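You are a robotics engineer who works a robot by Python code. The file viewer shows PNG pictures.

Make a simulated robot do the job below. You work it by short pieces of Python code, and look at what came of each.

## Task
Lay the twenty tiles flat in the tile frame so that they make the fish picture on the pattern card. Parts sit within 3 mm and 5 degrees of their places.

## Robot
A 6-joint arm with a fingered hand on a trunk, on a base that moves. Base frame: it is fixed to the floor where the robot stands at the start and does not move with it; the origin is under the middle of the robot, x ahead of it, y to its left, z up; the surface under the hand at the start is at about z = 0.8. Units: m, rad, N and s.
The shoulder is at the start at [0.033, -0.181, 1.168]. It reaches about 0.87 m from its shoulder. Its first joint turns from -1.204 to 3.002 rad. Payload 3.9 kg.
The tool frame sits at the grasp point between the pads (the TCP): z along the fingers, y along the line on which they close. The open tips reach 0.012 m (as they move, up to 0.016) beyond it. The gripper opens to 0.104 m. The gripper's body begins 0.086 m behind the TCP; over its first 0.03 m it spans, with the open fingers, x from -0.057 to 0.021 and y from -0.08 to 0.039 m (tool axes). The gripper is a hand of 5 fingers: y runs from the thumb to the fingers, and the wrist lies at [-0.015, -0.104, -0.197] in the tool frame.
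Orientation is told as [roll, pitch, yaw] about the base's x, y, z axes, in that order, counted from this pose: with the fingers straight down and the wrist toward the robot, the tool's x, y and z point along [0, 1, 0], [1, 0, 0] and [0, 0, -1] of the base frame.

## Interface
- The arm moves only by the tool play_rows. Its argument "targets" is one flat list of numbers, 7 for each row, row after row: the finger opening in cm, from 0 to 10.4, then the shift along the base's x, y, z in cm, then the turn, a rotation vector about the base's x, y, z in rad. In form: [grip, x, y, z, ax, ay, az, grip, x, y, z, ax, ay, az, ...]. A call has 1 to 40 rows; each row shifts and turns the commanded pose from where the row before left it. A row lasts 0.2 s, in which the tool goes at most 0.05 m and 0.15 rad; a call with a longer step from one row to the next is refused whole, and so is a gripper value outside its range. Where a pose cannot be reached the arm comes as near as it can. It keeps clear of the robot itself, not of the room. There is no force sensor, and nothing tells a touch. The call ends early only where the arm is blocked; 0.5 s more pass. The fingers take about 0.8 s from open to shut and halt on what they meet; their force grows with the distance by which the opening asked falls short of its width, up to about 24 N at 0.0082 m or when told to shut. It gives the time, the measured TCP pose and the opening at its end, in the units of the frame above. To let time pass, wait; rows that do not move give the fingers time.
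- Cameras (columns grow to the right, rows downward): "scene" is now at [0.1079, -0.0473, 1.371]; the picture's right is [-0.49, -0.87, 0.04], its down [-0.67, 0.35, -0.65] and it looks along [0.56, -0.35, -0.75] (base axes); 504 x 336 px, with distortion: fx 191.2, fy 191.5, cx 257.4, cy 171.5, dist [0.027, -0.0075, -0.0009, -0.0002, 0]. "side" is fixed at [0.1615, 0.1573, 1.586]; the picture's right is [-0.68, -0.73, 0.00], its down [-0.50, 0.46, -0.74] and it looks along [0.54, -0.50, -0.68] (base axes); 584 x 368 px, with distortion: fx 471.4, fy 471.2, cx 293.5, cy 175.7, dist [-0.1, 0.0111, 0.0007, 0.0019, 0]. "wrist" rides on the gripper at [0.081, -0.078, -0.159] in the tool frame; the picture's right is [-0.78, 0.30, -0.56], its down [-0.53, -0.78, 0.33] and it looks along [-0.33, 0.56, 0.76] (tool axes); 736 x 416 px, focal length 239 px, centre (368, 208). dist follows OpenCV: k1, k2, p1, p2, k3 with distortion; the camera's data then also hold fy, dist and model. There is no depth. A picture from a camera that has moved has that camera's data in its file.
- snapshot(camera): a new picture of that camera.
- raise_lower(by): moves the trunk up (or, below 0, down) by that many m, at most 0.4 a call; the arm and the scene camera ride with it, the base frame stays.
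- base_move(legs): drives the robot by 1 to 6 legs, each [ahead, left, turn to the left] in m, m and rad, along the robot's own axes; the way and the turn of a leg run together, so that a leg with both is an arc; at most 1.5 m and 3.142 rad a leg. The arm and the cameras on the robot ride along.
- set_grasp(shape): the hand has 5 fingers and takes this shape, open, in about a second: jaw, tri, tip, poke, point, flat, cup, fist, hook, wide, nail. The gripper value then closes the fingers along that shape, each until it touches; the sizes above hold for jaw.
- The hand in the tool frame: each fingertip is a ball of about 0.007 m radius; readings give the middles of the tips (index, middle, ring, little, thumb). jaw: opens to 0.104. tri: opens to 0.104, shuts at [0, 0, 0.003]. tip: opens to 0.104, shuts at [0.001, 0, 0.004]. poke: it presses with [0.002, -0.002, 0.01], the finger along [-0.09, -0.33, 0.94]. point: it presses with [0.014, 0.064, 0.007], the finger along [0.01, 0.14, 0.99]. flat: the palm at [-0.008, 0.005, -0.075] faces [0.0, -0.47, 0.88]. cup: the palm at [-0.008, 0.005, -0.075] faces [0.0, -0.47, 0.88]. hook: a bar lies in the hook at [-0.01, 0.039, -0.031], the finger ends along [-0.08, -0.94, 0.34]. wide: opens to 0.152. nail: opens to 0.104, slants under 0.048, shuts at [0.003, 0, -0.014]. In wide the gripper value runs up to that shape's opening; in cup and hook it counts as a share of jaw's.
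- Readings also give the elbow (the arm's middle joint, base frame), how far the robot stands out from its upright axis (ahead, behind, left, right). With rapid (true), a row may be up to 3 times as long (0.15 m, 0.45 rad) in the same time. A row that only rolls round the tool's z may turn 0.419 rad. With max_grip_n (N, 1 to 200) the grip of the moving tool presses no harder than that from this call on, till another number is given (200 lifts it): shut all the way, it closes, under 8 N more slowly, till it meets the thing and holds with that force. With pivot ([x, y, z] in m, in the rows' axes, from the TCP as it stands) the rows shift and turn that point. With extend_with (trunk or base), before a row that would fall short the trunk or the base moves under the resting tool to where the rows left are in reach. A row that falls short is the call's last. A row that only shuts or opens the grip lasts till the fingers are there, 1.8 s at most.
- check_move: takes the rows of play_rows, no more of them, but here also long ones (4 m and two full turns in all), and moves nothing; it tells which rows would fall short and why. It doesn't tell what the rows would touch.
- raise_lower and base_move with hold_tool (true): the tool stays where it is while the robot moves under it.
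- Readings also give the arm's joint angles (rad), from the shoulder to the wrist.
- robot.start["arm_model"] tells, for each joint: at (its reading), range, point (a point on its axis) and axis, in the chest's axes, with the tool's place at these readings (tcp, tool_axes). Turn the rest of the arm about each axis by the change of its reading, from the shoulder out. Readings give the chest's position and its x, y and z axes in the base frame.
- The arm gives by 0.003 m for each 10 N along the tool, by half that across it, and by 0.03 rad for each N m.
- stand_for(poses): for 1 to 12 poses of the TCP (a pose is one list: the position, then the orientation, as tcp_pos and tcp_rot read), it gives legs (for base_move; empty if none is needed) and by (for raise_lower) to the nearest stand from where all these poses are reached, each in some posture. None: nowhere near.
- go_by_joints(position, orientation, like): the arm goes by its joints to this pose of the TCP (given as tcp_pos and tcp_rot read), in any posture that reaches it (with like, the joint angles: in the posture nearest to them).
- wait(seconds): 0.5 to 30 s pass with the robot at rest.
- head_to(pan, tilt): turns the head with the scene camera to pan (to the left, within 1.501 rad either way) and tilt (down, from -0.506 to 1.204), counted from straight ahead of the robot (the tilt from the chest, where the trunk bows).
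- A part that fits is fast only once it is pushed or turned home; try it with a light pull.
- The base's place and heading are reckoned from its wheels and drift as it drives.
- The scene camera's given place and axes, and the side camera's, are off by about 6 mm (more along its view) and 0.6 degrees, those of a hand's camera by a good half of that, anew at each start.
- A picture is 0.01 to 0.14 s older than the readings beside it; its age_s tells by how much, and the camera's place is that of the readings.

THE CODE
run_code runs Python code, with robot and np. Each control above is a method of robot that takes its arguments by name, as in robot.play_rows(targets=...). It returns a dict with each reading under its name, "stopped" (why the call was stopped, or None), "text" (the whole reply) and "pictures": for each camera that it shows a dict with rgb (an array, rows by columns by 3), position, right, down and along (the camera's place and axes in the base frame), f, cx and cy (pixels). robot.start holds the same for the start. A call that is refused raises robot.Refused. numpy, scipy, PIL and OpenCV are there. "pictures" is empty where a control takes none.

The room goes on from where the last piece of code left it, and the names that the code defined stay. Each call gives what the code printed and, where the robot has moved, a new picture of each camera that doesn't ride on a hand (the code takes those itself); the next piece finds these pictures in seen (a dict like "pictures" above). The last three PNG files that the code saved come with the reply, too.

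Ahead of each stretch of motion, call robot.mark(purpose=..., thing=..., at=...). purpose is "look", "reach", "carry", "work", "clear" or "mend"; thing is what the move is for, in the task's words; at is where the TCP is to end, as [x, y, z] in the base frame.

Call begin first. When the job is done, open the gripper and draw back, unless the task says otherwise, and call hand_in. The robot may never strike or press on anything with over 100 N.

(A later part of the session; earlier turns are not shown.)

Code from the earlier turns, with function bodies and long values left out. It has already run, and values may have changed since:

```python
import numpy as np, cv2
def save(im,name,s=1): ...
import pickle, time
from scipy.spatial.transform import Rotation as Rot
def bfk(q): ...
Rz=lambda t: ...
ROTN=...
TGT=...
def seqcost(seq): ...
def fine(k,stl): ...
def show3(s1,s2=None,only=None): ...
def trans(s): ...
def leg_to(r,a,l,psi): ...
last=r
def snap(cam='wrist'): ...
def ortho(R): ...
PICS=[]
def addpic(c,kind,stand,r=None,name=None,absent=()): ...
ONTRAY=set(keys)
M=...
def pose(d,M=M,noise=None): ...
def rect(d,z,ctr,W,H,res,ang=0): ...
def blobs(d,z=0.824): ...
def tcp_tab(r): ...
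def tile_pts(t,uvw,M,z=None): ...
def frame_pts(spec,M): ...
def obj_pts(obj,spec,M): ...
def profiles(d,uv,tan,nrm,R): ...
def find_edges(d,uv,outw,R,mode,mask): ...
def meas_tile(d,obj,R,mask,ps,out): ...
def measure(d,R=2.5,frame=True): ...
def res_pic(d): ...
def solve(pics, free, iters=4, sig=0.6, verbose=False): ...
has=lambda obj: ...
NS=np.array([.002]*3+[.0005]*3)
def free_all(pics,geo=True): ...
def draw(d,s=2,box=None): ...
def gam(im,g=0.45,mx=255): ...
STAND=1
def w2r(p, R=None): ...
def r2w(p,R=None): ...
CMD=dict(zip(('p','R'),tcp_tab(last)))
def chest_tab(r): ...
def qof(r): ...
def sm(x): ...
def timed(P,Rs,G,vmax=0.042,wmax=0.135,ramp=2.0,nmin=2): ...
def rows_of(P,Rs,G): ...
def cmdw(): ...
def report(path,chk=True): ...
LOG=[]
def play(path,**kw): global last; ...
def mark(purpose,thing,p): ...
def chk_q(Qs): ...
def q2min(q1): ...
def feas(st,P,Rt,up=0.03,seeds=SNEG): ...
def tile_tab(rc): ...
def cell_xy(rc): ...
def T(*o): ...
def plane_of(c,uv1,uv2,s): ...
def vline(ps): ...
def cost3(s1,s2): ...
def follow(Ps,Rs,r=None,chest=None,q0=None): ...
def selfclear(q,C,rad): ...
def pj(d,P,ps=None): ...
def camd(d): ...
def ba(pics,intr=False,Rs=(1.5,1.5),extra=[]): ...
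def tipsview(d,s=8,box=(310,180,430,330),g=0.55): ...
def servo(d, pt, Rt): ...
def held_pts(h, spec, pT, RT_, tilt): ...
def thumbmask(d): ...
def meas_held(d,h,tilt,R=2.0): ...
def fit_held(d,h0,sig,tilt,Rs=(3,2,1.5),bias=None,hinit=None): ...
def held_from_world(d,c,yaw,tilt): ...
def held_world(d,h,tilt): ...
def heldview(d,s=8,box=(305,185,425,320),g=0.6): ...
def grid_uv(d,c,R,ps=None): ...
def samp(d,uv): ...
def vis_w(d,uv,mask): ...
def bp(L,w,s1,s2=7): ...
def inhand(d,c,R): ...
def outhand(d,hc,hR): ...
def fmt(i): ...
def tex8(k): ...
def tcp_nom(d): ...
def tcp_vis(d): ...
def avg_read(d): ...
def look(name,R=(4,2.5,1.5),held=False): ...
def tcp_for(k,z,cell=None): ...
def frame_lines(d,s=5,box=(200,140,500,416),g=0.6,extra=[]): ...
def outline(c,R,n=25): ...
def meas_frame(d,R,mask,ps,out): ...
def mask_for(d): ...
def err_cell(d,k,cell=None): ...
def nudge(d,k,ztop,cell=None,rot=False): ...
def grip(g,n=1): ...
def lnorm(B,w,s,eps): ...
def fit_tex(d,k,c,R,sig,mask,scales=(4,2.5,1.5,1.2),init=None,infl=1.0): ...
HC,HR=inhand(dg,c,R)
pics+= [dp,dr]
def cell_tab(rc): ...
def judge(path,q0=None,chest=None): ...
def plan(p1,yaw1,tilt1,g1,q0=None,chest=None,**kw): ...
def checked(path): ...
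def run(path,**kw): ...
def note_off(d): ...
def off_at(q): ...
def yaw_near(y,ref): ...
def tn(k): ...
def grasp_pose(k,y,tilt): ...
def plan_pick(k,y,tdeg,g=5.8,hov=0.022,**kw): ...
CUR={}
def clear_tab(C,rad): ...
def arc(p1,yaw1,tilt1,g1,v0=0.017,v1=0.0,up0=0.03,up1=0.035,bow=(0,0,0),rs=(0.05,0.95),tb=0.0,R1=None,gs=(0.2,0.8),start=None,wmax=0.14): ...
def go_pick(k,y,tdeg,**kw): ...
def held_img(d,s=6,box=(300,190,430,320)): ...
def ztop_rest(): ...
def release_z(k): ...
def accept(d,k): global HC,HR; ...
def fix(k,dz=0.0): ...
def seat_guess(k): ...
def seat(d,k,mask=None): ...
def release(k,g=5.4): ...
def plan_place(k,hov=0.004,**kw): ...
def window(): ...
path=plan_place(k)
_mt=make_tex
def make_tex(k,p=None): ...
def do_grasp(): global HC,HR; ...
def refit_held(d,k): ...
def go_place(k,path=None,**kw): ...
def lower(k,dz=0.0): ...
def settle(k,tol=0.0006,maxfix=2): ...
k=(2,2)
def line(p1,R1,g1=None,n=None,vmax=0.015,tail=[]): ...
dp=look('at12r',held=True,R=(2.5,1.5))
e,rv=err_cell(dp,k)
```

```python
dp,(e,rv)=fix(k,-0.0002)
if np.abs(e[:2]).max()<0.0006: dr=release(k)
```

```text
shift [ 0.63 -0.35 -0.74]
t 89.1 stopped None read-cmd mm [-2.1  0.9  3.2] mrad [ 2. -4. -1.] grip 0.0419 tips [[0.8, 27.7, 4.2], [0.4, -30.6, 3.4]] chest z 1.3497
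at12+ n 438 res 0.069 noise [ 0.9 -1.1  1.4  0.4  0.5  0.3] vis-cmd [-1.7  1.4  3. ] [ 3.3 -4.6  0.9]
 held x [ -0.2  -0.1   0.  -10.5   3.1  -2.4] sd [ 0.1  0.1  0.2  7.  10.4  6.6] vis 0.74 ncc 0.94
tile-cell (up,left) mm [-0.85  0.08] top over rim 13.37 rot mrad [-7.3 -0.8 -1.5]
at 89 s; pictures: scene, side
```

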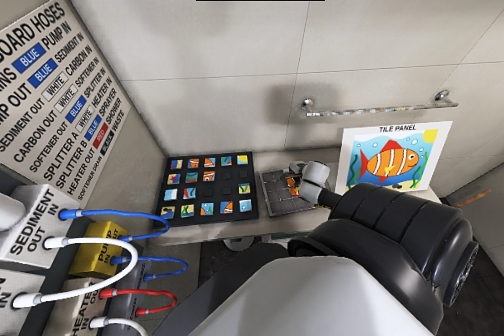

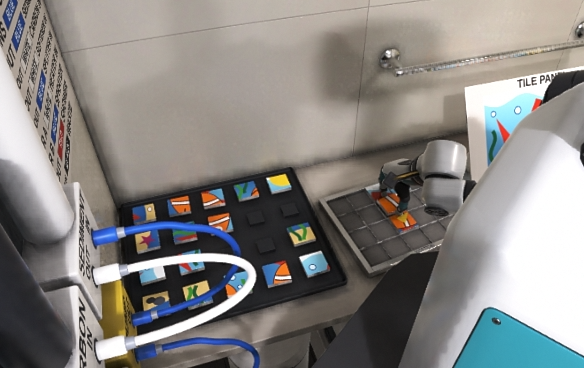

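```python
def ikq(p,R,q,r):
    cp,cR=CHT; q=q.copy()
    for _ in range(8):
        P,Rm,pts,axs=bfk(q[None]); e=np.r_[(p-cp)@cR-P[0],Rot.from_matrix(cR.T@R@Rm[0].T).as_rotvec()]
        J=np.r_[np.cross(axs[0],P[0]-pts[0]).T,axs[0].T]; q=q+np.linalg.solve(J,e)
    return q
CHT=chest_tab(last); prev=None
for x in PICS:
    if 'cmd' not in x: continue
    for rr in (1.5,): measure(x,rr); solve([x],[(x['noise'],np.zeros(6),NS*3,lambda d:True)],2)
    q0=qof(x['r']); qc=ikq(*r2w(*x['cmd']),q0,x['r']); qv=ikq(*tcp_vis(x),q0,x['r'])
    if prev is not None: print(x['name'].ljust(8),'dcmd',((qc-prev[0])*1e3).round(1),'dvis',((qv-prev[1])*1e3).round(1),'dread',((q0-prev[2])*1e3).round(0),'err',((qv-qc)*1e3).round(1))
    prev=(qc,qv,q0)
```

```text
grip14   dcmd [   8.3   -1.2 -112.4  -18.4   95.5   34.8] dvis [   5.8    0.1 -109.2  -15.2   99.1   32.8] dread [   5.    0. -110.  -16.   98.   33.] err [-5.6 -2.2 10.3 -0.3  1.4 -1.4]
lift14   dcmd [  0.1   3.8  67.7  14.5 -64.7 -22.8] dvis [ -1.2   2.9  69.8  13.3 -65.2 -23. ] dread [ -2.   3.  69.  14. -65. -22.] err [-6.8 -3.  12.4 -1.5  0.9 -1.5]
over03   dcmd [ -37.8  385.5 -172.5  158.9 -591.4 1296.3] dvis [ -36.6  392.2 -168.7  169.1 -604.  1294.4] dread [ -40.  396. -160.  176. -611. 1300.] err [ -5.6   3.7  16.3   8.7 -11.8  -3.4]
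at03     dcmd [ 18.7 -13.1 -58.2 -19.7  42.3   5.8] dvis [ 23.1 -18.8 -64.7 -29.6  39.3   8.5] dread [ 23. -17. -65. -28.  39.   7.] err [ -1.3  -2.    9.9  -1.2 -14.8  -0.7]
at03b    dcmd [ 1.7 -1.2 -9.8 -1.3  8.2  0.9] dvis [ 1.4 -0.6 -7.8 -1.8  8.6  1.5] dread [ 1. -2. -8. -1.  8.  0.] err [ -1.6  -1.4  11.9  -1.7 -14.4  -0.1]
rel03    dcmd [ 0. -0. -0. -0. -0. -0.] dvis [ 1.1  0.  -1.7  0.1  0.5 -0.1] dread [2. 0. 0. 0. 0. 0.] err [ -0.5  -1.3  10.2  -1.6 -13.8  -0.1]
hov13    dcmd [ 564.2 -614.9 -681.  -582.4   65.7  465. ] dvis [ 567.  -613.9 -690.4 -578.6   73.   456.9] dread [ 553. -621. -662. -594.   68.  441.] err [ 2.4 -0.4  0.8  2.2 -6.5 -8.2]
grip13   dcmd [  42.1    3.2 -154.4    3.3   87.4   80.3] dvis [  41.9    1.  -158.4   -1.    87.9   83.1] dread [  35.    3. -141.    5.   81.   74.] err [ 2.2 -2.5 -3.2 -2.  -6.  -5.4]
over02   dcmd [-1144.5   985.4  1230.6  1224.7   917.1 -1676. ] dvis [-1154.6   991.5  1245.7  1211.8   920.  -1648.2] dread [-1136.  1002.  1190.  1194.   947. -1597.] err [ -7.9   3.5  11.8 -15.   -3.1  22.4]
at02     dcmd [ 18.8 -32.1 -30.7   3.3   8.4 -41.6] dvis [ 18.5 -32.3 -24.3   0.3   3.2 -37.1] dread [ 18. -37. -28.  -1.   6. -39.] err [ -8.2   3.3  18.1 -17.9  -8.3  26.9]
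at02+    dcmd [ 0.6  1.7 -6.2  6.5  4.9 -5.7] dvis [  1.2   0.8  -8.2  10.7   7.4 -13.5] dread [ -2.   9.  -5.  19.   8. -15.] err [ -7.7   2.4  16.2 -13.7  -5.7  19.2]
rel02    dcmd [ 0. -0. -0.  0.  0. -0.] dvis [  1.5   2.2  -3.7  10.6   3.2 -10.9] dread [ 3. -2. -4.  3.  2. -7.] err [-6.2  4.7 12.4 -3.1 -2.5  8.3]
hov23    dcmd [  604.3  -613.5   -44.7   217.1  -849.4 -1747.9] dvis [  604.4  -620.1   -42.6   217.   -850.3 -1751.9] dread [  611.  -628.   -38.   238.  -857. -1777.] err [-6.1 -1.9 14.6 -3.2 -3.5  4.4]
grip23   dcmd [  6.9 -10.3 -84.1  -0.9  55.2 -50.3] dvis [  4.4  -9.  -79.9   1.7  55.1 -49.6] dread [  7.  -9. -82.   0.  54. -49.] err [-8.6 -0.7 18.7 -0.6 -3.6  5.2]
over22   dcmd [-931.9  591.9  426.6 -746.4  635.9 2178.9] dvis [-930.7  594.2  419.2 -754.6  632.7 2180.3] dread [-927.  594.  410. -760.  628. 2180.] err [-7.4  1.7 11.3 -8.7 -6.8  6.6]
at22     dcmd [ 33.3 -44.1 -29.9   4.5   1.5 -55.9] dvis [ 30.9 -41.2 -27.8   3.4   5.7 -48.8] dread [ 28. -39. -28.   4.   9. -45.] err [-9.9  4.6 13.4 -9.8 -2.6 13.7]
at22+    dcmd [-1.5 -0.1 -2.1 -1.5  3.2  1.4] dvis [ 0.  -2.4 -4.1 -2.3  4.3 -0.5] dread [ 0. -3. -3. -4.  2. -2.] err [ -8.4   2.3  11.4 -10.6  -1.4  11.8]
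rel22    dcmd [ 0. -0. -0. -0. -0. -0.] dvis [-0.8 -0.6  0.3 -0.4  0.5 -0.1] dread [0. 0. 1. 2. 2. 0.] err [ -9.2   1.7  11.8 -11.   -0.9  11.6]
hov22    dcmd [ 1034.2  -717.8  -494.1   571.1  -664.6 -2105.4] dvis [ 1042.6  -722.7  -497.3   579.8  -674.9 -2112.1] dread [ 1039.  -725.  -485.   585.  -674. -2116.] err [ -0.9  -3.2   8.6  -2.4 -11.2   5. ]
grip22   dcmd [  2.9   0.5 -76.4   7.1  67.3 -39.3] dvis [ -0.1  -0.9 -71.8   0.8  69.6 -34.1] dread [  0.  -1. -73.   0.  70. -34.] err [-3.9 -4.6 13.2 -8.7 -8.9 10.1]
over12   dcmd [-881.2  738.1  501.1 -431.4  542.3 2017.6] dvis [-893.8  750.5  502.5 -434.1  555.2 2030. ] dread [-894.  755.  494. -444.  555. 2040.] err [-16.5   7.7  14.5 -11.4   4.   22.5]
at12     dcmd [ 17.2 -19.5 -20.    0.2   5.3 -23.3] dvis [ 19.8 -17.8 -21.3   4.    4.9 -26.1] dread [ 25. -20. -23.   6.   3. -30.] err [-13.9   9.5  13.2  -7.6   3.6  19.7]
at12+    dcmd [-4.1  0.5  4.1 -3.  -0.7  4.1] dvis [ 2.4 -3.1 -0.1 -1.6 -1.8 -2.5] dread [-4. -2.  2. -4.  0.  4.] err [-7.4  5.8  8.9 -6.2  2.6 13. ]
at12+    dcmd [-6.7  3.   4.3 -3.   1.3  6.9] dvis [-7.9  2.6  6.5 -4.6 -0.   8.1] dread [-7.  3.  7. -3.  0.  7.] err [-8.6  5.4 11.1 -7.8  1.3 14.2]
at12r    dcmd [0. 0. 0. 0. 0. 0.] dvis [-0. -0.  0. -0.  0.  0.] dread [0. 0. 0. 0. 0. 0.] err [-8.6  5.4 11.1 -7.8  1.3 14.3]
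at12+    dcmd [ 2.7 -1.5 -4.3  1.4  2.  -3.4] dvis [-0.8 -0.1 -1.3  0.2  2.   0.2] dread [ 0.  0. -4.  0.  2. -2.] err [-12.1   6.8  14.1  -9.    1.3  17.8]
at 89 s; pictures: none, as the robot has not moved
```

```python
CUR['at']=dp
pc,Rc=nudge(dp,k,CUR['z']); pc0=cmdw()[0]; pc=pc0+0.8*(pc-pc0); print((pc-pc0)*1e3); play(line(pc,Rc,vmax=0.006))
dp=look('at12c',held=True,R=(2.5,1.5)); CUR['at']=dp; accept(dp,k); e,rv=err_cell(dp,k)
if np.abs(e[:2]).max()<0.0006: dr=release(k)
```

```text
[0.67470457 0.00198147 0.01336614]
t 89.8 stopped None read-cmd mm [-1.7  0.8  2.9] mrad [ 2. -4. -1.] grip 0.0419 tips [[0.8, 27.7, 4.2], [0.4, -30.6, 3.4]] chest z 1.3497
at12c n 436 res 0.067 noise [ 0.9 -0.8  0.5  0.4  0.1  0.3] vis-cmd [-1.3  1.2  2.9] [ 3.7 -5.3  1. ]
 held x [ -0.3  -0.1   0.  -10.7   2.2  -1.9] sd [ 0.1  0.1  0.2  6.7 10.6  6.5] vis 0.74 ncc 0.939
tile-cell (up,left) mm [ 0.1  -0.18] top over rim 13.33 rot mrad [-7.4 -2.3 -0.9]
t 91.1 stopped None read-cmd mm [-1.6  0.8  2.8] mrad [ 2. -2. -1.] grip 0.0552 tips [[0.3, 35.5, 4.1], [0.2, -35.6, 3.1]] chest z 1.3497
rel12 n 434 res 0.066 noise [ 0.8 -1.2  0.4  0.4  0.   0.2] vis-cmd [-1.3  1.1  2.8] [ 3.3 -4.3  0.8]
 seat (2, 2) flat [ 0.5 -0.5  0.  -0.2 -0.  -3.5] sd [0.1 0.1 0.1 1.  1.  2.3] vis 0.74 ncc 0.943
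 seat (2, 2) free [ -0.3   0.3   1.6  -9.3  13.  -12.6] sd [ 0.3  0.2  0.5  7.9 15.6  9.1] vis 0.73 ncc 0.949
 edges [ 0.24 -0.26]
at 91 s; pictures: scene, side, a.png
```

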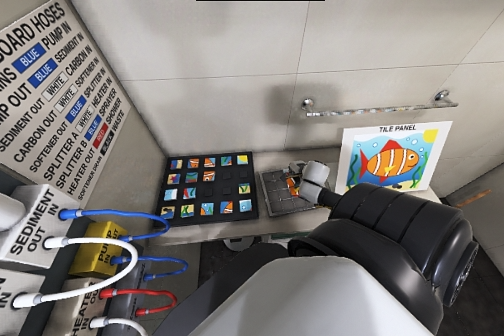

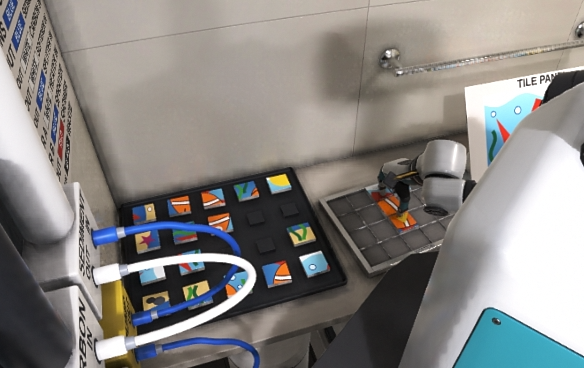

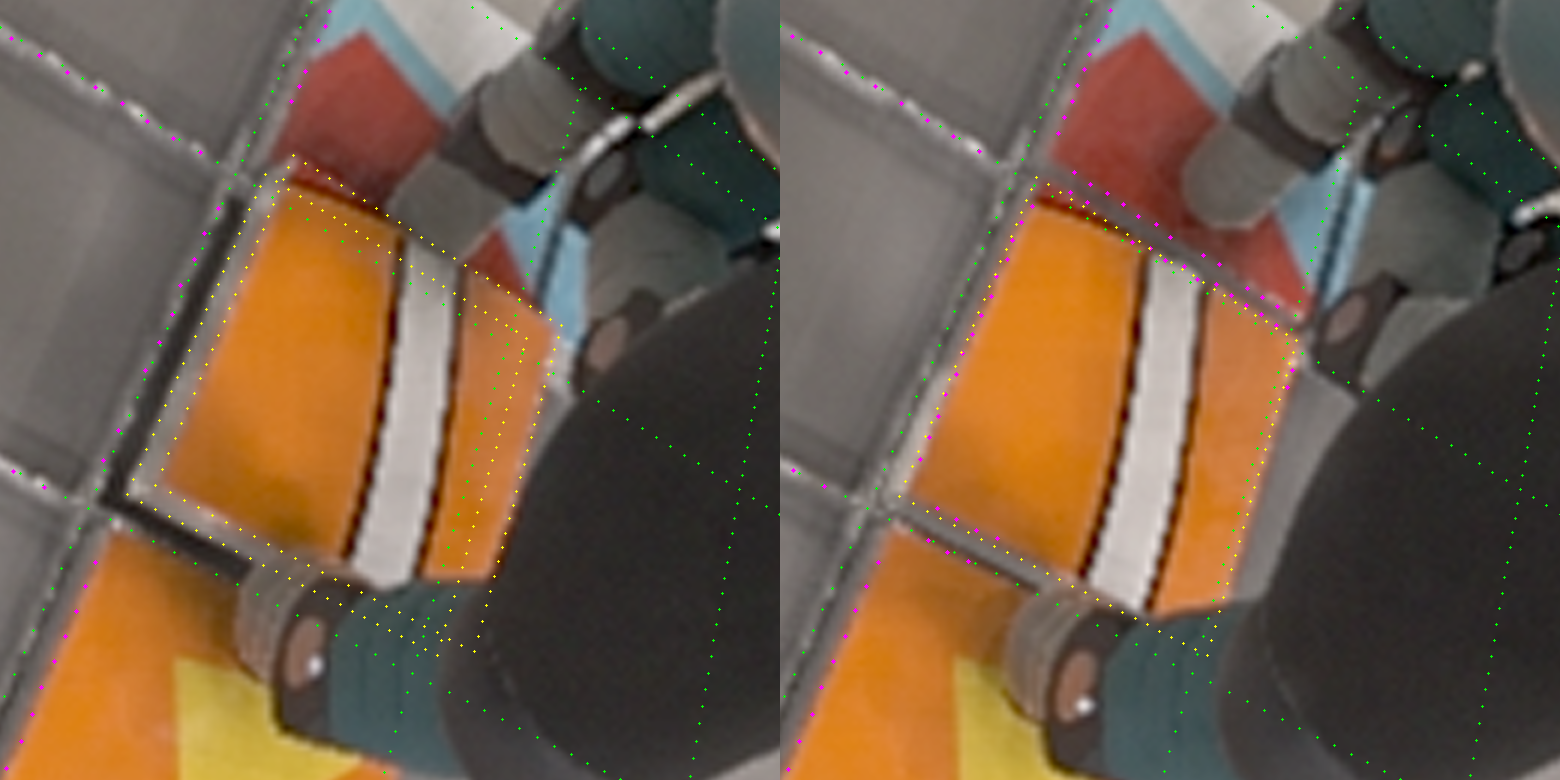

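```python
def plan_place(k,hov=0.0038,**kw):
    z,zs=release_z(k); z=max(z+hov,ztop_rest()+0.0115); p,R=tcp_for(k,z); yaw=CUR['y']*np.pi/2+ROTN[k]*np.pi/2*CUR.get('sgn',1)+M['frame'][2]
    path=plan(p+[0,0,0.005],yaw,CUR['tilt'],0,R1=R,v1=0.002,**kw); o=off_at(path['Q'][-1]); w=sm(np.linspace(0,1,len(path['G']))); path['P']=path['P']-w[:,None]*o
    path['P']=np.vstack([path['P'],path['P'][-1]-np.outer([0.0032,0.005,0.005],[0,0,1])]); path['R']=np.concatenate([path['R'],path['R'][-1:].repeat(3,0)]); path['G']=np.r_[path['G'],0,0,0]
    return path
def lower(k,dz=0.0008):
    d=CUR['over']; z=release_z(k)[0]; pp,Rp=tcp_for(k,z); pv,Rv=tcp_vis(d); pc0,Rc0=r2w(*d['cmd'])
    yw=Rot.from_matrix(Rp@Rv.T).as_rotvec()[2]; yw=np.sign(yw)*max(abs(yw)-0.003,0); Rc=Rz(yw)@Rc0
    pc,_=nudge(d,k,z+dz); assert np.linalg.norm((pc-pc0)[:2])<0.007
    play(line(pc,Rc,vmax=0.005)); d=look('at%d%d'%TGT[k],held=True,R=(2.5,1.5)); CUR['at']=d; CUR['z']=z; accept(d,k); return d,err_cell(d,k)
def fix(k,dz=0.0,gain=1.0):
    d=CUR['at']; pc,Rc=nudge(d,k,CUR['z']+dz); p0=cmdw()[0]; dp_=pc-p0; dp_[:2]*=gain; dp_[2]=min(dp_[2],0); print('shift',(dp_*1e3).round(2))
    pp,Rp=tcp_for(k,CUR['z']); yw=Rot.from_matrix(Rp@tcp_vis(d)[1].T).as_rotvec()[2]; yw=np.sign(yw)*max(abs(yw)-0.006,0)
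    play(line(p0+dp_,Rz(yw)@Rc,vmax=0.006))
    d=look('at%d%d+'%TGT[k],held=True,R=(2.5,1.5)); CUR['at']=d; accept(d,k); return d,err_cell(d,k)
def score_err(e,rv): return np.abs(e[:2]).max()+0.024*max(0,abs(rv[2])-0.006)
def settle(k,tol=0.00055,maxfix=3):
    dp,(e,rv)=lower(k)
    for j in range(maxfix):
        if score_err(e,rv)<=tol: break
        dp,(e,rv)=fix(k,-0.0003,1.0 if j==0 else 0.85)
    return score_err(e,rv)
def whole(k,y,tdeg,sgn=1,refit=True):
    CUR['sgn']=sgn; d=go_pick(k,y,tdeg); save(draw(d,2),'b.png')
    if refit: sd=ba(window(),Rs=(1.5,))
    do_grasp(); go_place(k); assert not CUR['big'],'tile moved in the pinch'
    s=settle(k); save(held_img(CUR['at'],8),'a.png'); assert s<0.00065,'not centred'
    return release(k)
_ba=ba
def ba(pics,intr=False,Rs=(1.5,1.5),extra=[]):
    for R in Rs:
        for d in pics: measure(d,R)
        sd=solve(pics,free_all(pics)+extra,2)
    print('geo',(M['geo']*[1e3,1e3,1e3,1]).round(2),'ext',(M['ext']*1e3).round(1),'frame',(M['frame']*1e3).round(2),'zp',M['zp'].round(4),'stand',(M['stand'][STAND]*1e3).round(1))
    return sd
k=(2,4); dr=whole(k,1,0)
```

```text
plan {'bow': (0, 0, 0), 'rs': (0.03, 0.97), 'tb': 0} bad 0 rows 15 {'back': 146, 'left': 321, 'hose': 241, 'rail': 138, 'card': 100, 'table': 134, 'q2': 408, 'cam': 2} qend [ 0.09  0.41  1.66  0.95 -1.37 -0.98]
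t 94.8 stopped None read-cmd mm [0.6 0.5 2.3] mrad [ 1. -1.  0.] grip 0.057 tips [[0.3, 35.5, 4.1], [0.4, -36.0, 3.5]] chest z 1.3519
hov24 n 617 res 0.063 noise [ 1.5  0.9 -0.2 -0.   0.4  0.5] vis-cmd [-1.1  0.9  2.1] [0.6 0.8 0.8]
to grasp mm [ -0.6  -0.1 -22. ]
geo [ 47.82 825.42   8.21   0.36] ext [ 3.6 -1.1 -1.1  0.3 -0.2  3.9] frame [ 687.03 -229.02  107.32   50.96   -0.55   11.48  819.58  817.89] zp [0.8224] stand [0. 0. 0.]
t 97.1 stopped None read-cmd mm [-0.5  0.6  3. ] mrad [ 1. -0.  2.] grip 0.0423 tips [[0.5, 27.8, 4.3], [-0.3, -30.1, 3.1]] chest z 1.3519
grip24 n 603 res 0.066 noise [-0.5  1.3 -0.5  0.3  1.1 -0.2] vis-cmd [-0.9  1.2  2.6] [0.8 1.9 1.3]
grip fit x [-0.4  0.6  0.1  0.7 -1.7 -6. ] sd [0.1 0.1 0.2 3.2 3.4 2.6] vis 0.75 ncc 0.966 HC [ 0.1 -0.5  1.3] sep 57.9 tips under top [3.  1.8]
plan {'bow': (0, 0, 0), 'rs': (0.03, 0.97), 'tb': 0} bad 0 rows 9 {'back': 162, 'left': 322, 'hose': 240, 'rail': 145, 'card': 138, 'table': 158, 'q2': 395, 'cam': 12} qend [-0.49  0.91  1.96  1.35 -0.93 -1.02]
t 99.8 stopped None read-cmd mm [-1.5  0.2  2.3] mrad [4. 5. 2.] grip 0.0415 tips [[0.5, 27.8, 4.3], [0.6, -31.2, 3.5]] chest z 1.351
over30 n 529 res 0.101 noise [-0.2 -1.6 -0.1  0.2  0.3  0.4] vis-cmd [-2.   0.4  2.6] [2.5 3.6 3.6]
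 held x [-0.  -0.4 -0.1 -6.2  5.9  7.7] sd [0.1 0.1 0.2 4.7 5.2 2.8] vis 0.75 ncc 0.959
tile-cell (up,left) mm [-0.51 -1.06] top over rim 14.59 rot mrad [-2.6  9.8 11.3]
t 100.9 stopped None read-cmd mm [-1.4 -0.3  2.7] mrad [ 2. -5.  2.] grip 0.0415 tips [[0.5, 27.8, 4.3], [0.6, -31.2, 3.5]] chest z 1.351
at30 n 539 res 0.096 noise [ 1.  -1.3  0.1  0.6 -0.3  0.3] vis-cmd [-1.2 -0.5  3.1] [ 2.  -5.5  2.6]
 held x [-0.  -0.4 -0.1 -5.2  7.9  9.1] sd [0.1 0.1 0.2 4.7 5.1 2.7] vis 0.75 ncc 0.96
tile-cell (up,left) mm [ 0.67 -0.98] top over rim 11.0 rot mrad [-2.9  2.8  3.5]
shift [-0.77  0.9  -1.61]
t 101.8 stopped None read-cmd mm [-0.3  1.4  4.7] mrad [ 2. -5.  2.] grip 0.0415 tips [[0.5, 27.8, 4.3], [0.6, -31.2, 3.5]] chest z 1.351
at30+ n 522 res 0.092 noise [ 0.   0.2 -0.3 -0.3  0.  -0.4] vis-cmd [-1.2  0.7  3.1] [ 2.5 -5.   2.5]
 held x [-0.  -0.4 -0.1 -6.5  5.3  7.4] sd [0.1 0.1 0.2 4.7 5.2 2.8] vis 0.75 ncc 0.96
tile-cell (up,left) mm [0.11 1.2 ] top over rim 9.41 rot mrad [-3.9  0.7  1.7]
shift [ 0.02 -1.03 -0.02]
t 102.5 stopped None read-cmd mm [-1.4  0.6  4.1] mrad [ 2. -7.  2.] grip 0.0415 tips [[0.5, 27.8, 4.3], [0.6, -31.2, 3.5]] chest z 1.351
at30+ n 523 res 0.085 noise [ 0.4  0.3 -0.3  0.5  0.2 -0.6] vis-cmd [-2.   0.5  2.9] [ 2.6 -5.3  2.4]
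 held x [-0.  -0.4 -0.1 -6.4  5.   7.3] sd [0.1 0.1 0.2 4.7 5.3 2.8] vis 0.75 ncc 0.96
tile-cell (up,left) mm [-0.76  0.15] top over rim 9.14 rot mrad [-3.8  0.   1.5]
shift [ 0.66 -0.05  0.  ]
t 103.2 stopped None read-cmd mm [-1.7  1.5  3.4] mrad [ 4. -5.  2.] grip 0.0415 tips [[0.5, 27.8, 4.3], [0.6, -31.2, 3.5]] chest z 1.351
at30+ n 526 res 0.085 noise [-0.3 -1.2 -0.3  1.   0.1  0.5] vis-cmd [-1.7  0.2  2.9] [ 2.9 -5.   2.8]
 held x [-0.  -0.4 -0.1 -6.9  4.6  7.7] sd [0.1 0.1 0.2 4.7 5.4 2.9] vis 0.75 ncc 0.959
tile-cell (up,left) mm [ 0.14 -0.3 ] top over rim 9.12 rot mrad [-4.   0.   2.3]
t 104.5 stopped None read-cmd mm [-1.4  1.4  3.2] mrad [ 2. -5.  2.] grip 0.0549 tips [[-0.6, 34.3, 3.9], [0.7, -35.1, 2.7]] chest z 1.351
rel30 n 532 res 0.084 noise [ 0.4 -1.2 -0.2  1.   0.   0.6] vis-cmd [-1.5  0.1  2.8] [ 2.2 -5.3  2.7]
 seat (2, 4) flat [ 0.7  0.   0.   0.2 -0.   2.4] sd [0.1 0.1 0.1 1.  1.  2.1] vis 0.73 ncc 0.95
 seat (2, 4) free [ 0.4 -0.3  0.7  4.5  6.6  6.5] sd [0.2 0.2 0.4 6.2 6.6 3.3] vis 0.73 ncc 0.951
 edges [ 0.71 -0.16]
at 105 s; pictures: scene, side, b.png, a.png
```

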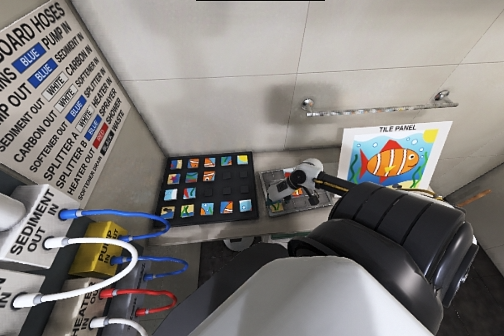

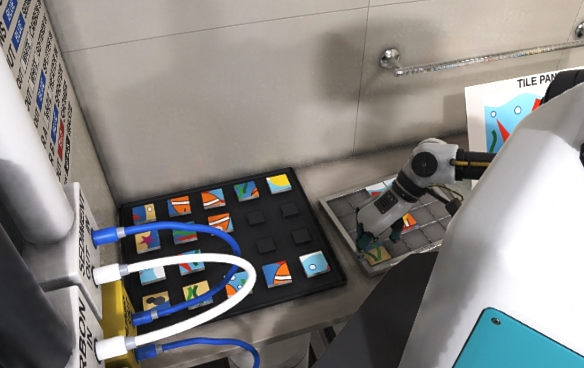

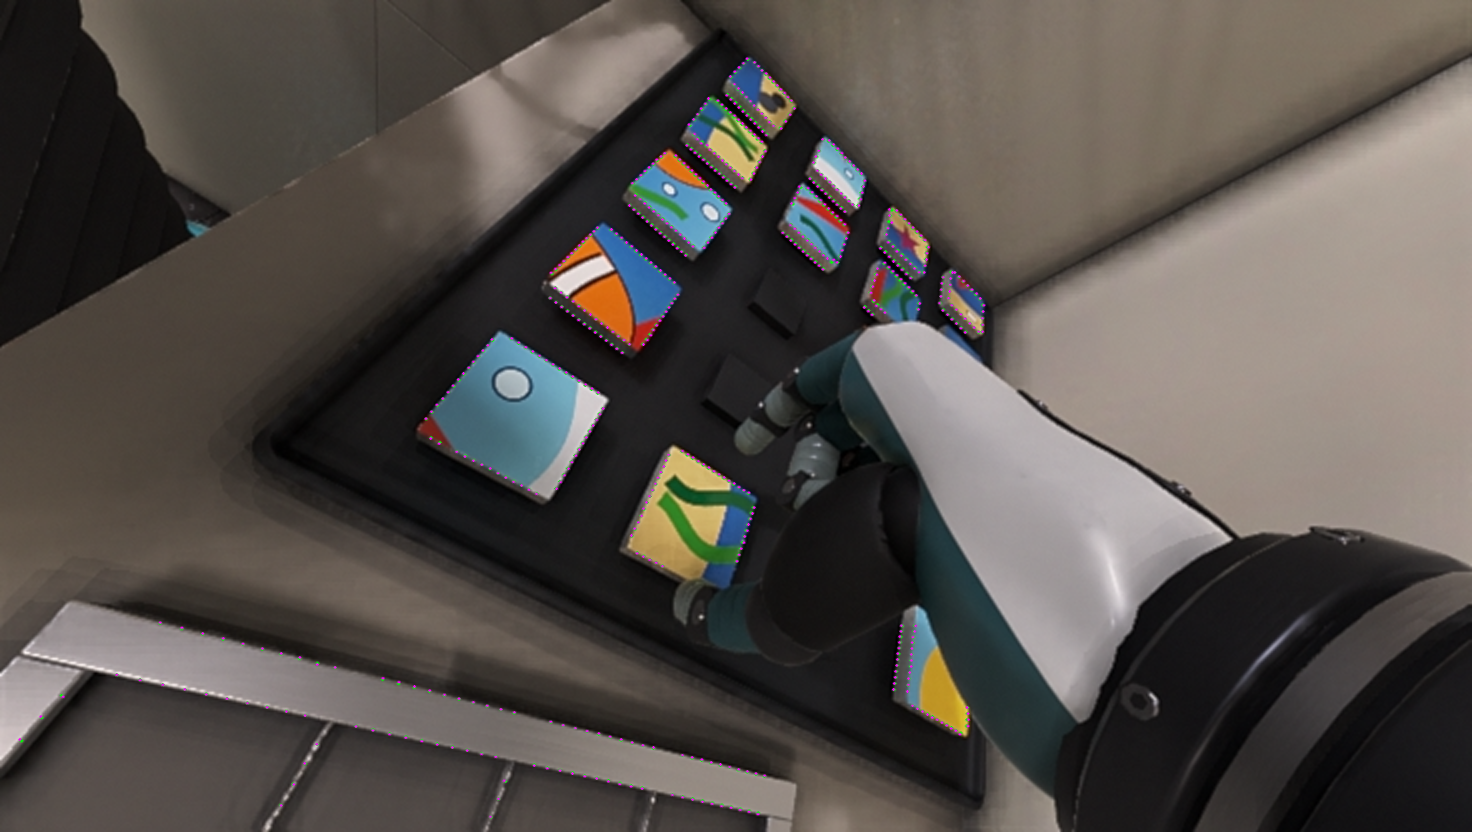

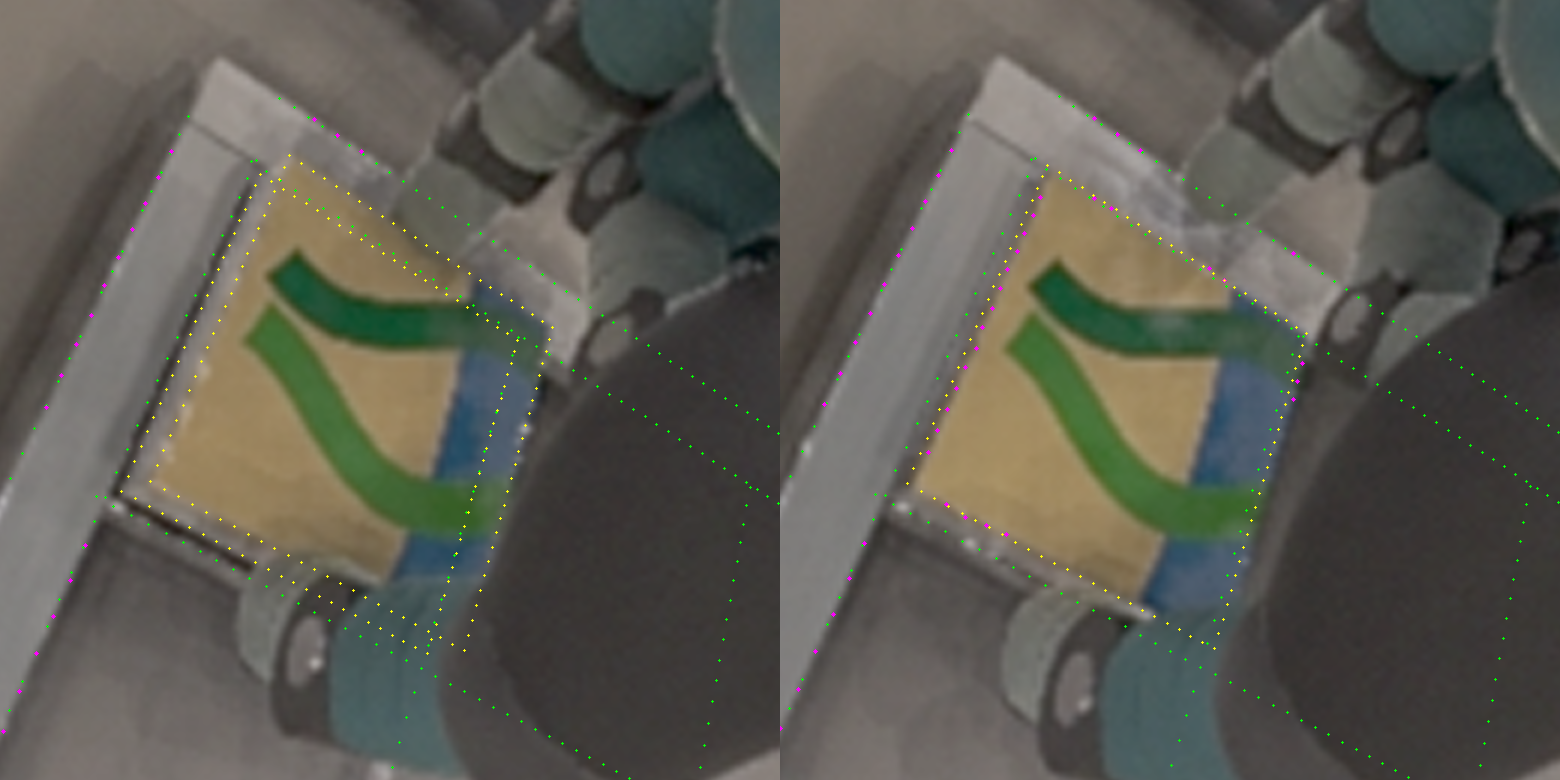

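```python
QQ=np.array([qof(x[2]) for x in LOG])
for j in range(6):
    best=[]
    for st in np.arange(0.0012,0.006,0.0000005):
        best.append((abs(np.mean(np.exp(2j*np.pi*np.unique(QQ[:,j])/st))),st))
    best.sort(reverse=True); print(j,len(np.unique(QQ[:,j])),[(round(a,2),round(b*1e3,4)) for a,b in best[:2]])
prev=None
for x in PICS[-22:]:
    if 'cmd' not in x: continue
    q0=qof(x['r']); qc=ikq(*r2w(*x['cmd']),q0,x['r']); qv=ikq(*tcp_vis(x),q0,x['r'])
    if prev is not None: print(x['name'].ljust(8),'dcmd',((qc-prev[0])*1e3).round(1),'dvis',((qv-prev[1])*1e3).round(1),'dread',((q0-prev[2])*1e3).round(0),'read-cmd',((q0-qc)*1e3).round(1),x['r']['chest position'])
    prev=(qc,qv,q0)
```

```text
0 29 [(np.float64(0.56), np.float64(2.334)), (np.float64(0.55), np.float64(2.3335))]
1 28 [(np.float64(0.56), np.float64(2.342)), (np.float64(0.56), np.float64(1.745))]
2 32 [(np.float64(0.65), np.float64(2.342)), (np.float64(0.65), np.float64(1.745))]
3 29 [(np.float64(0.51), np.float64(2.3415)), (np.float64(0.51), np.float64(1.7455))]
4 29 [(np.float64(0.56), np.float64(2.3415)), (np.float64(0.56), np.float64(2.342))]
5 30 [(np.float64(0.56), np.float64(2.3415)), (np.float64(0.56), np.float64(1.7455))]
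at22     dcmd [ 33.3 -44.1 -29.9   4.5   1.5 -55.9] dvis [ 32.1 -42.3 -28.2   3.3   5.8 -50.2] dread [ 28. -39. -28.   4.   9. -45.] read-cmd [-18.3   5.4  22.1 -20.1  -7.8  23.7] [0.1426, -0.1065, 1.3498]
at22+    dcmd [-1.5 -0.1 -2.1 -1.5  3.2  1.4] dvis [ 0.  -2.4 -4.1 -2.3  4.3 -0.5] dread [ 0. -3. -3. -4.  2. -2.] read-cmd [-16.8   2.5  21.2 -22.6  -8.9  20.3] [0.1426, -0.1066, 1.3498]
rel22    dcmd [ 0. -0. -0. -0. -0. -0.] dvis [-2.1  0.8  0.9  0.1  0.5  1.2] dread [0. 0. 1. 2. 2. 0.] read-cmd [-16.8   2.5  22.2 -20.6  -6.9  20.3] [0.1425, -0.1065, 1.3498]
hov22    dcmd [ 1034.2  -717.8  -494.1   571.1  -664.6 -2105.4] dvis [ 1043.4  -723.9  -497.6   579.3  -674.5 -2113.8] dread [ 1039.  -725.  -485.   585.  -674. -2116.] read-cmd [-12.1  -4.7  31.3  -6.8 -16.3   9.7] [0.1456, -0.1044, 1.3505]
grip22   dcmd [  2.9   0.5 -76.4   7.1  67.3 -39.3] dvis [  0.3  -1.1 -72.1   0.6  69.2 -33.7] dread [  0.  -1. -73.   0.  70. -34.] read-cmd [-15.   -6.2  34.7 -13.9 -13.6  15. ] [0.1456, -0.1045, 1.3505]
over12   dcmd [-881.2  738.1  501.1 -431.4  542.3 2017.6] dvis [-894.3  750.9  502.7 -434.1  554.8 2030.4] dread [-894.  755.  494. -444.  555. 2040.] read-cmd [-27.8  10.7  27.6 -26.5  -0.9  37.3] [0.143, -0.1068, 1.3497]
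at12     dcmd [ 17.2 -19.5 -20.    0.2   5.3 -23.3] dvis [ 20.3 -18.3 -21.6   4.    5.2 -26.5] dread [ 25. -20. -23.   6.   3. -30.] read-cmd [-19.9  10.2  24.5 -20.7  -3.2  30.6] [0.1429, -0.1069, 1.3497]
at12+    dcmd [-4.1  0.5  4.1 -3.  -0.7  4.1] dvis [ 2.4 -3.1 -0.1 -1.6 -1.8 -2.5] dread [-4. -2.  2. -4.  0.  4.] read-cmd [-19.8   7.7  22.4 -21.7  -2.4  30.5] [0.143, -0.1068, 1.3497]
at12+    dcmd [-6.7  3.   4.3 -3.   1.3  6.9] dvis [-7.9  2.6  6.5 -4.6 -0.   8.1] dread [-7.  3.  7. -3.  0.  7.] read-cmd [-20.2   7.7  25.1 -21.6  -3.7  30.6] [0.143, -0.1069, 1.3497]
at12r    dcmd [0. 0. 0. 0. 0. 0.] dvis [-0. -0.  0. -0.  0.  0.] dread [0. 0. 0. 0. 0. 0.] read-cmd [-20.2   7.7  25.1 -21.6  -3.7  30.6] [0.143, -0.1069, 1.3497]
at12+    dcmd [ 2.7 -1.5 -4.3  1.4  2.  -3.4] dvis [-0.8 -0.1 -1.3  0.2  2.   0.2] dread [ 0.  0. -4.  0.  2. -2.] read-cmd [-22.9   9.2  25.4 -23.   -3.7  32. ] [0.1429, -0.1069, 1.3497]
at12c    dcmd [ 2.2 -0.1 -1.6  1.8 -0.2 -2.1] dvis [ 2.7  0.3 -2.9  2.   1.2 -2.1] dread [ 4.  0. -3.  3.  2. -2.] read-cmd [-21.2   9.2  24.  -21.8  -1.4  32. ] [0.1428, -0.1068, 1.3497]
rel12    dcmd [-0. -0.  0. -0. -0. -0.] dvis [ 0.7  0.  -0.6  1.9 -1.3 -1.9] dread [ 0.  0.  0.  0. -2.  0.] read-cmd [-21.2   9.2  24.  -21.8  -3.4  32. ] [0.1429, -0.1069, 1.3497]
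hov24    dcmd [  594.1  -316.1  -136.2   828.   -595.8 -1940.9] dvis [  603.4  -323.1  -139.5   834.4  -601.6 -1950.8] dread [  604.  -326.  -131.   843.  -597. -1956.] read-cmd [-11.3  -0.7  29.3  -6.8  -4.6  16.9] [0.1449, -0.1055, 1.3519]
grip24   dcmd [  4.8 -25.8 -67.5 -14.8  35.6 -53.1] dvis [  6.1 -26.  -67.  -14.2  33.2 -52. ] dread [  5. -25. -68. -14.  33. -53.] read-cmd [-11.1   0.1  28.7  -6.   -7.2  17.1] [0.1449, -0.1054, 1.3519]
over30   dcmd [-563.7  490.9  355.2  406.6  377.5   -0.2] dvis [-571.5  503.4  356.   416.7  390.8   -3. ] dread [-569.  505.  349.  410.  397.    0.] read-cmd [-16.4  14.2  22.5  -2.6  12.3  17.3] [0.1431, -0.1058, 1.351]
at30     dcmd [  9.3 -21.9 -11.3 -15.1  -8.5  -2. ] dvis [  1.8 -16.4  -6.2 -19.5   4.2  -0.6] dread [  0. -16.  -3. -17.   5.   0.] read-cmd [-25.7  20.1  30.8  -4.6  25.7  19.3] [0.1431, -0.1058, 1.351]
at30+    dcmd [  3.  -10.1  -2.3  -7.5  -5.3  -2.1] dvis [  6.6 -15.4  -2.  -11.6 -10.5  -0.4] dread [  7. -14.  -4. -12. -11.  -2.] read-cmd [-21.7  16.2  29.2  -9.1  20.1  19.4] [0.1431, -0.1057, 1.351]
at30+    dcmd [-2.7  4.3 -0.6  4.4  3.9 -1.8] dvis [-5.8  4.6  1.1  3.4  6.5 -1.5] dread [-5.  4.  2.  3.  7. -1.] read-cmd [-23.9  15.9  31.8 -10.5  23.1  20.3] [0.143, -0.1057, 1.351]
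at30+    dcmd [ 2.2 -0.2 -2.   1.1 -1.4 -1.2] dvis [ 2.7  1.2 -3.5  4.  -1.2 -3.1] dread [ 3.  0. -4.  5. -1. -4.] read-cmd [-23.1  16.   29.8  -6.6  23.5  17.4] [0.1429, -0.1056, 1.351]
rel30    dcmd [ 0. -0. -0. -0. -0. -0.] dvis [ 0.7 -0.6 -0.6 -1.  -0.8 -0. ] dread [ 0.  0.  0. -1.  0.  2.] read-cmd [-23.1  16.   29.8  -7.6  23.5  19.4] [0.143, -0.1057, 1.351]
at 105 s; pictures: none, as the robot has not moved
```

```python
def lower(k,dz=0.0005):
    d=CUR['over']; z=release_z(k)[0]; pp,Rp=tcp_for(k,z); pv,Rv=tcp_vis(d); pc0,Rc0=r2w(*d['cmd'])
    yw=Rot.from_matrix(Rp@Rv.T).as_rotvec()[2]; yw=0 if abs(yw)<0.008 else np.sign(yw)*(abs(yw)-0.003); Rc=Rz(yw)@Rc0
    pc,_=nudge(d,k,z+dz); assert np.linalg.norm((pc-pc0)[:2])<0.007
    play(line(pc,Rc,vmax=0.005)); d=look('at%d%d'%TGT[k],held=True,R=(2.5,1.5)); CUR['at']=d; CUR['z']=z; accept(d,k); return d,err_cell(d,k)
def fix(k,dz=0.0,gain=1.0):
    d=CUR['at']; pc,Rc=nudge(d,k,CUR['z']+dz); p0=cmdw()[0]; dp_=pc-p0; dp_[:2]*=gain; dp_[2]=min(dp_[2],0); print('shift',(dp_*1e3).round(2))
    pp,Rp=tcp_for(k,CUR['z']); yw=Rot.from_matrix(Rp@tcp_vis(d)[1].T).as_rotvec()[2]; yw=0 if abs(yw)<0.012 else np.sign(yw)*(abs(yw)-0.003)
    play(line(p0+dp_,Rz(yw)@Rc,vmax=0.006))
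    d=look('at%d%d+'%TGT[k],held=True,R=(2.5,1.5)); CUR['at']=d; accept(d,k); return d,err_cell(d,k)
def settle(k,tol=0.00062,maxfix=4):
    dp,(e,rv)=lower(k)
    for j in range(maxfix):
        if score_err(e,rv)<=tol: break
        dp,(e,rv)=fix(k,-0.0003,0.8)
    return score_err(e,rv)
k=(3,4); dr=whole(k,1,-12)
```

```text
plan {'bow': (0, 0, 0), 'rs': (0.03, 0.97), 'tb': 0} bad 0 rows 8 {'back': 248, 'left': 322, 'hose': 167, 'rail': 167, 'card': 136, 'table': 169, 'q2': 245, 'cam': 18} qend [-0.25  0.29  2.03  0.68 -1.21 -0.98]
t 106.6 stopped None read-cmd mm [0.2 1.2 4.3] mrad [ 2. -0.  4.] grip 0.0582 tips [[-0.7, 36.4, 4.0], [0.3, -37.6, 3.0]] chest z 1.3501
hov34 n 430 res 0.056 noise [ 0.9  0.2 -0.8  0.1 -0.4 -0.6] vis-cmd [-0.8  0.3  2.5] [1.5 0.7 3.3]
to grasp mm [ -0.6   0.5 -22.2]
geo [ 47.84 825.5    8.19   0.36] ext [ 3.5 -0.8 -0.8  0.4 -0.2  3.8] frame [ 686.94 -229.12  107.02   50.98   -0.56   11.5   819.61  817.83] zp [0.8226] stand [0. 0. 0.]
t 109.1 stopped None read-cmd mm [-2.6  0.3  3.4] mrad [ 6.  2. -3.] grip 0.043 tips [[0.1, 27.8, 3.8], [0.3, -29.6, 3.2]] chest z 1.3501
grip34 n 339 res 0.07 noise [-0.8 -1.1  0.8  0.7  0.3 -0.1] vis-cmd [-1.5  0.2  2.8] [ 3.9  1.4 -2.3]
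grip fit x [-0.4  0.2  0.2  4.  -1.3 -5.1] sd [0.1 0.1 0.2 3.  3.2 6.9] vis 0.77 ncc 0.949 HC [-1.2 -0.4  0.9] sep 57.4 tips under top [3.  2.6]
plan {'bow': (0, 0, 0), 'rs': (0.03, 0.97), 'tb': 0} bad 0 rows 10 {'back': 114, 'left': 322, 'hose': 168, 'rail': 58, 'card': 55, 'table': 164, 'q2': 231, 'cam': 21} qend [-0.1   0.86  1.51  1.46 -1.03 -1.41]
t 112.6 stopped None read-cmd mm [-1.4  2.   2.4] mrad [ 1. -5. -1.] grip 0.0429 tips [[0.1, 27.8, 3.8], [0.3, -29.6, 3.2]] chest z 1.352
over01 n 752 res 0.104 noise [0.4 1.7 1.1 0.4 0.1 0.8] vis-cmd [-1.4  1.8  3.3] [ 0.8 -3.   0.6]
 held x [-0.3 -0.2  0.1  8.3 12.  -0.3] sd [0.1 0.1 0.2 3.8 5.1 6.5] vis 0.77 ncc 0.952
tile-cell (up,left) mm [-0.26  0.77] top over rim 17.7 rot mrad [10.   8.   0.3]
t 113.7 stopped None read-cmd mm [-1.4  2.6  3.1] mrad [ 1. -3. -1.] grip 0.0429 tips [[0.1, 27.8, 3.8], [0.3, -29.6, 3.2]] chest z 1.352
at01 n 733 res 0.1 noise [ 0.6  0.8  0.3  0.5 -0.4  0.7] vis-cmd [-0.9  1.5  3.6] [ 0.6 -2.5 -0.3]
 held x [-0.3 -0.1  0.   6.1 12.1  4.1] sd [0.1 0.1 0.2 3.8 4.6 5.9] vis 0.77 ncc 0.951
tile-cell (up,left) mm [ 0.5  -0.21] top over rim 13.8 rot mrad [7.7 8.9 3.8]
t 115.0 stopped None read-cmd mm [-2.2  0.9  3.1] mrad [ 1. -3. -1.] grip 0.0536 tips [[-0.1, 34.5, 4.3], [0.4, -34.7, 3.5]] chest z 1.352
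rel01 n 731 res 0.103 noise [-0.3  0.8  1.9  0.7  0.2  0.1] vis-cmd [-1.3  0.8  3.1] [ 0.6 -3.1  0.5]
 seat (3, 4) flat [ 0.2  0.   0.1  0.5 -0.5 -3.7] sd [0.1 0.1 0.1 1.  1.  4.9] vis 0.77 ncc 0.951
 seat (3, 4) free [-0.5 -0.4  1.1  7.3 -1.9  6.2] sd [0.3 0.3 0.4 5.6 5.3 5.3] vis 0.77 ncc 0.96
 edges [-0.18 -0.01]
at 115 s; pictures: scene, side, b.png, a.png
```

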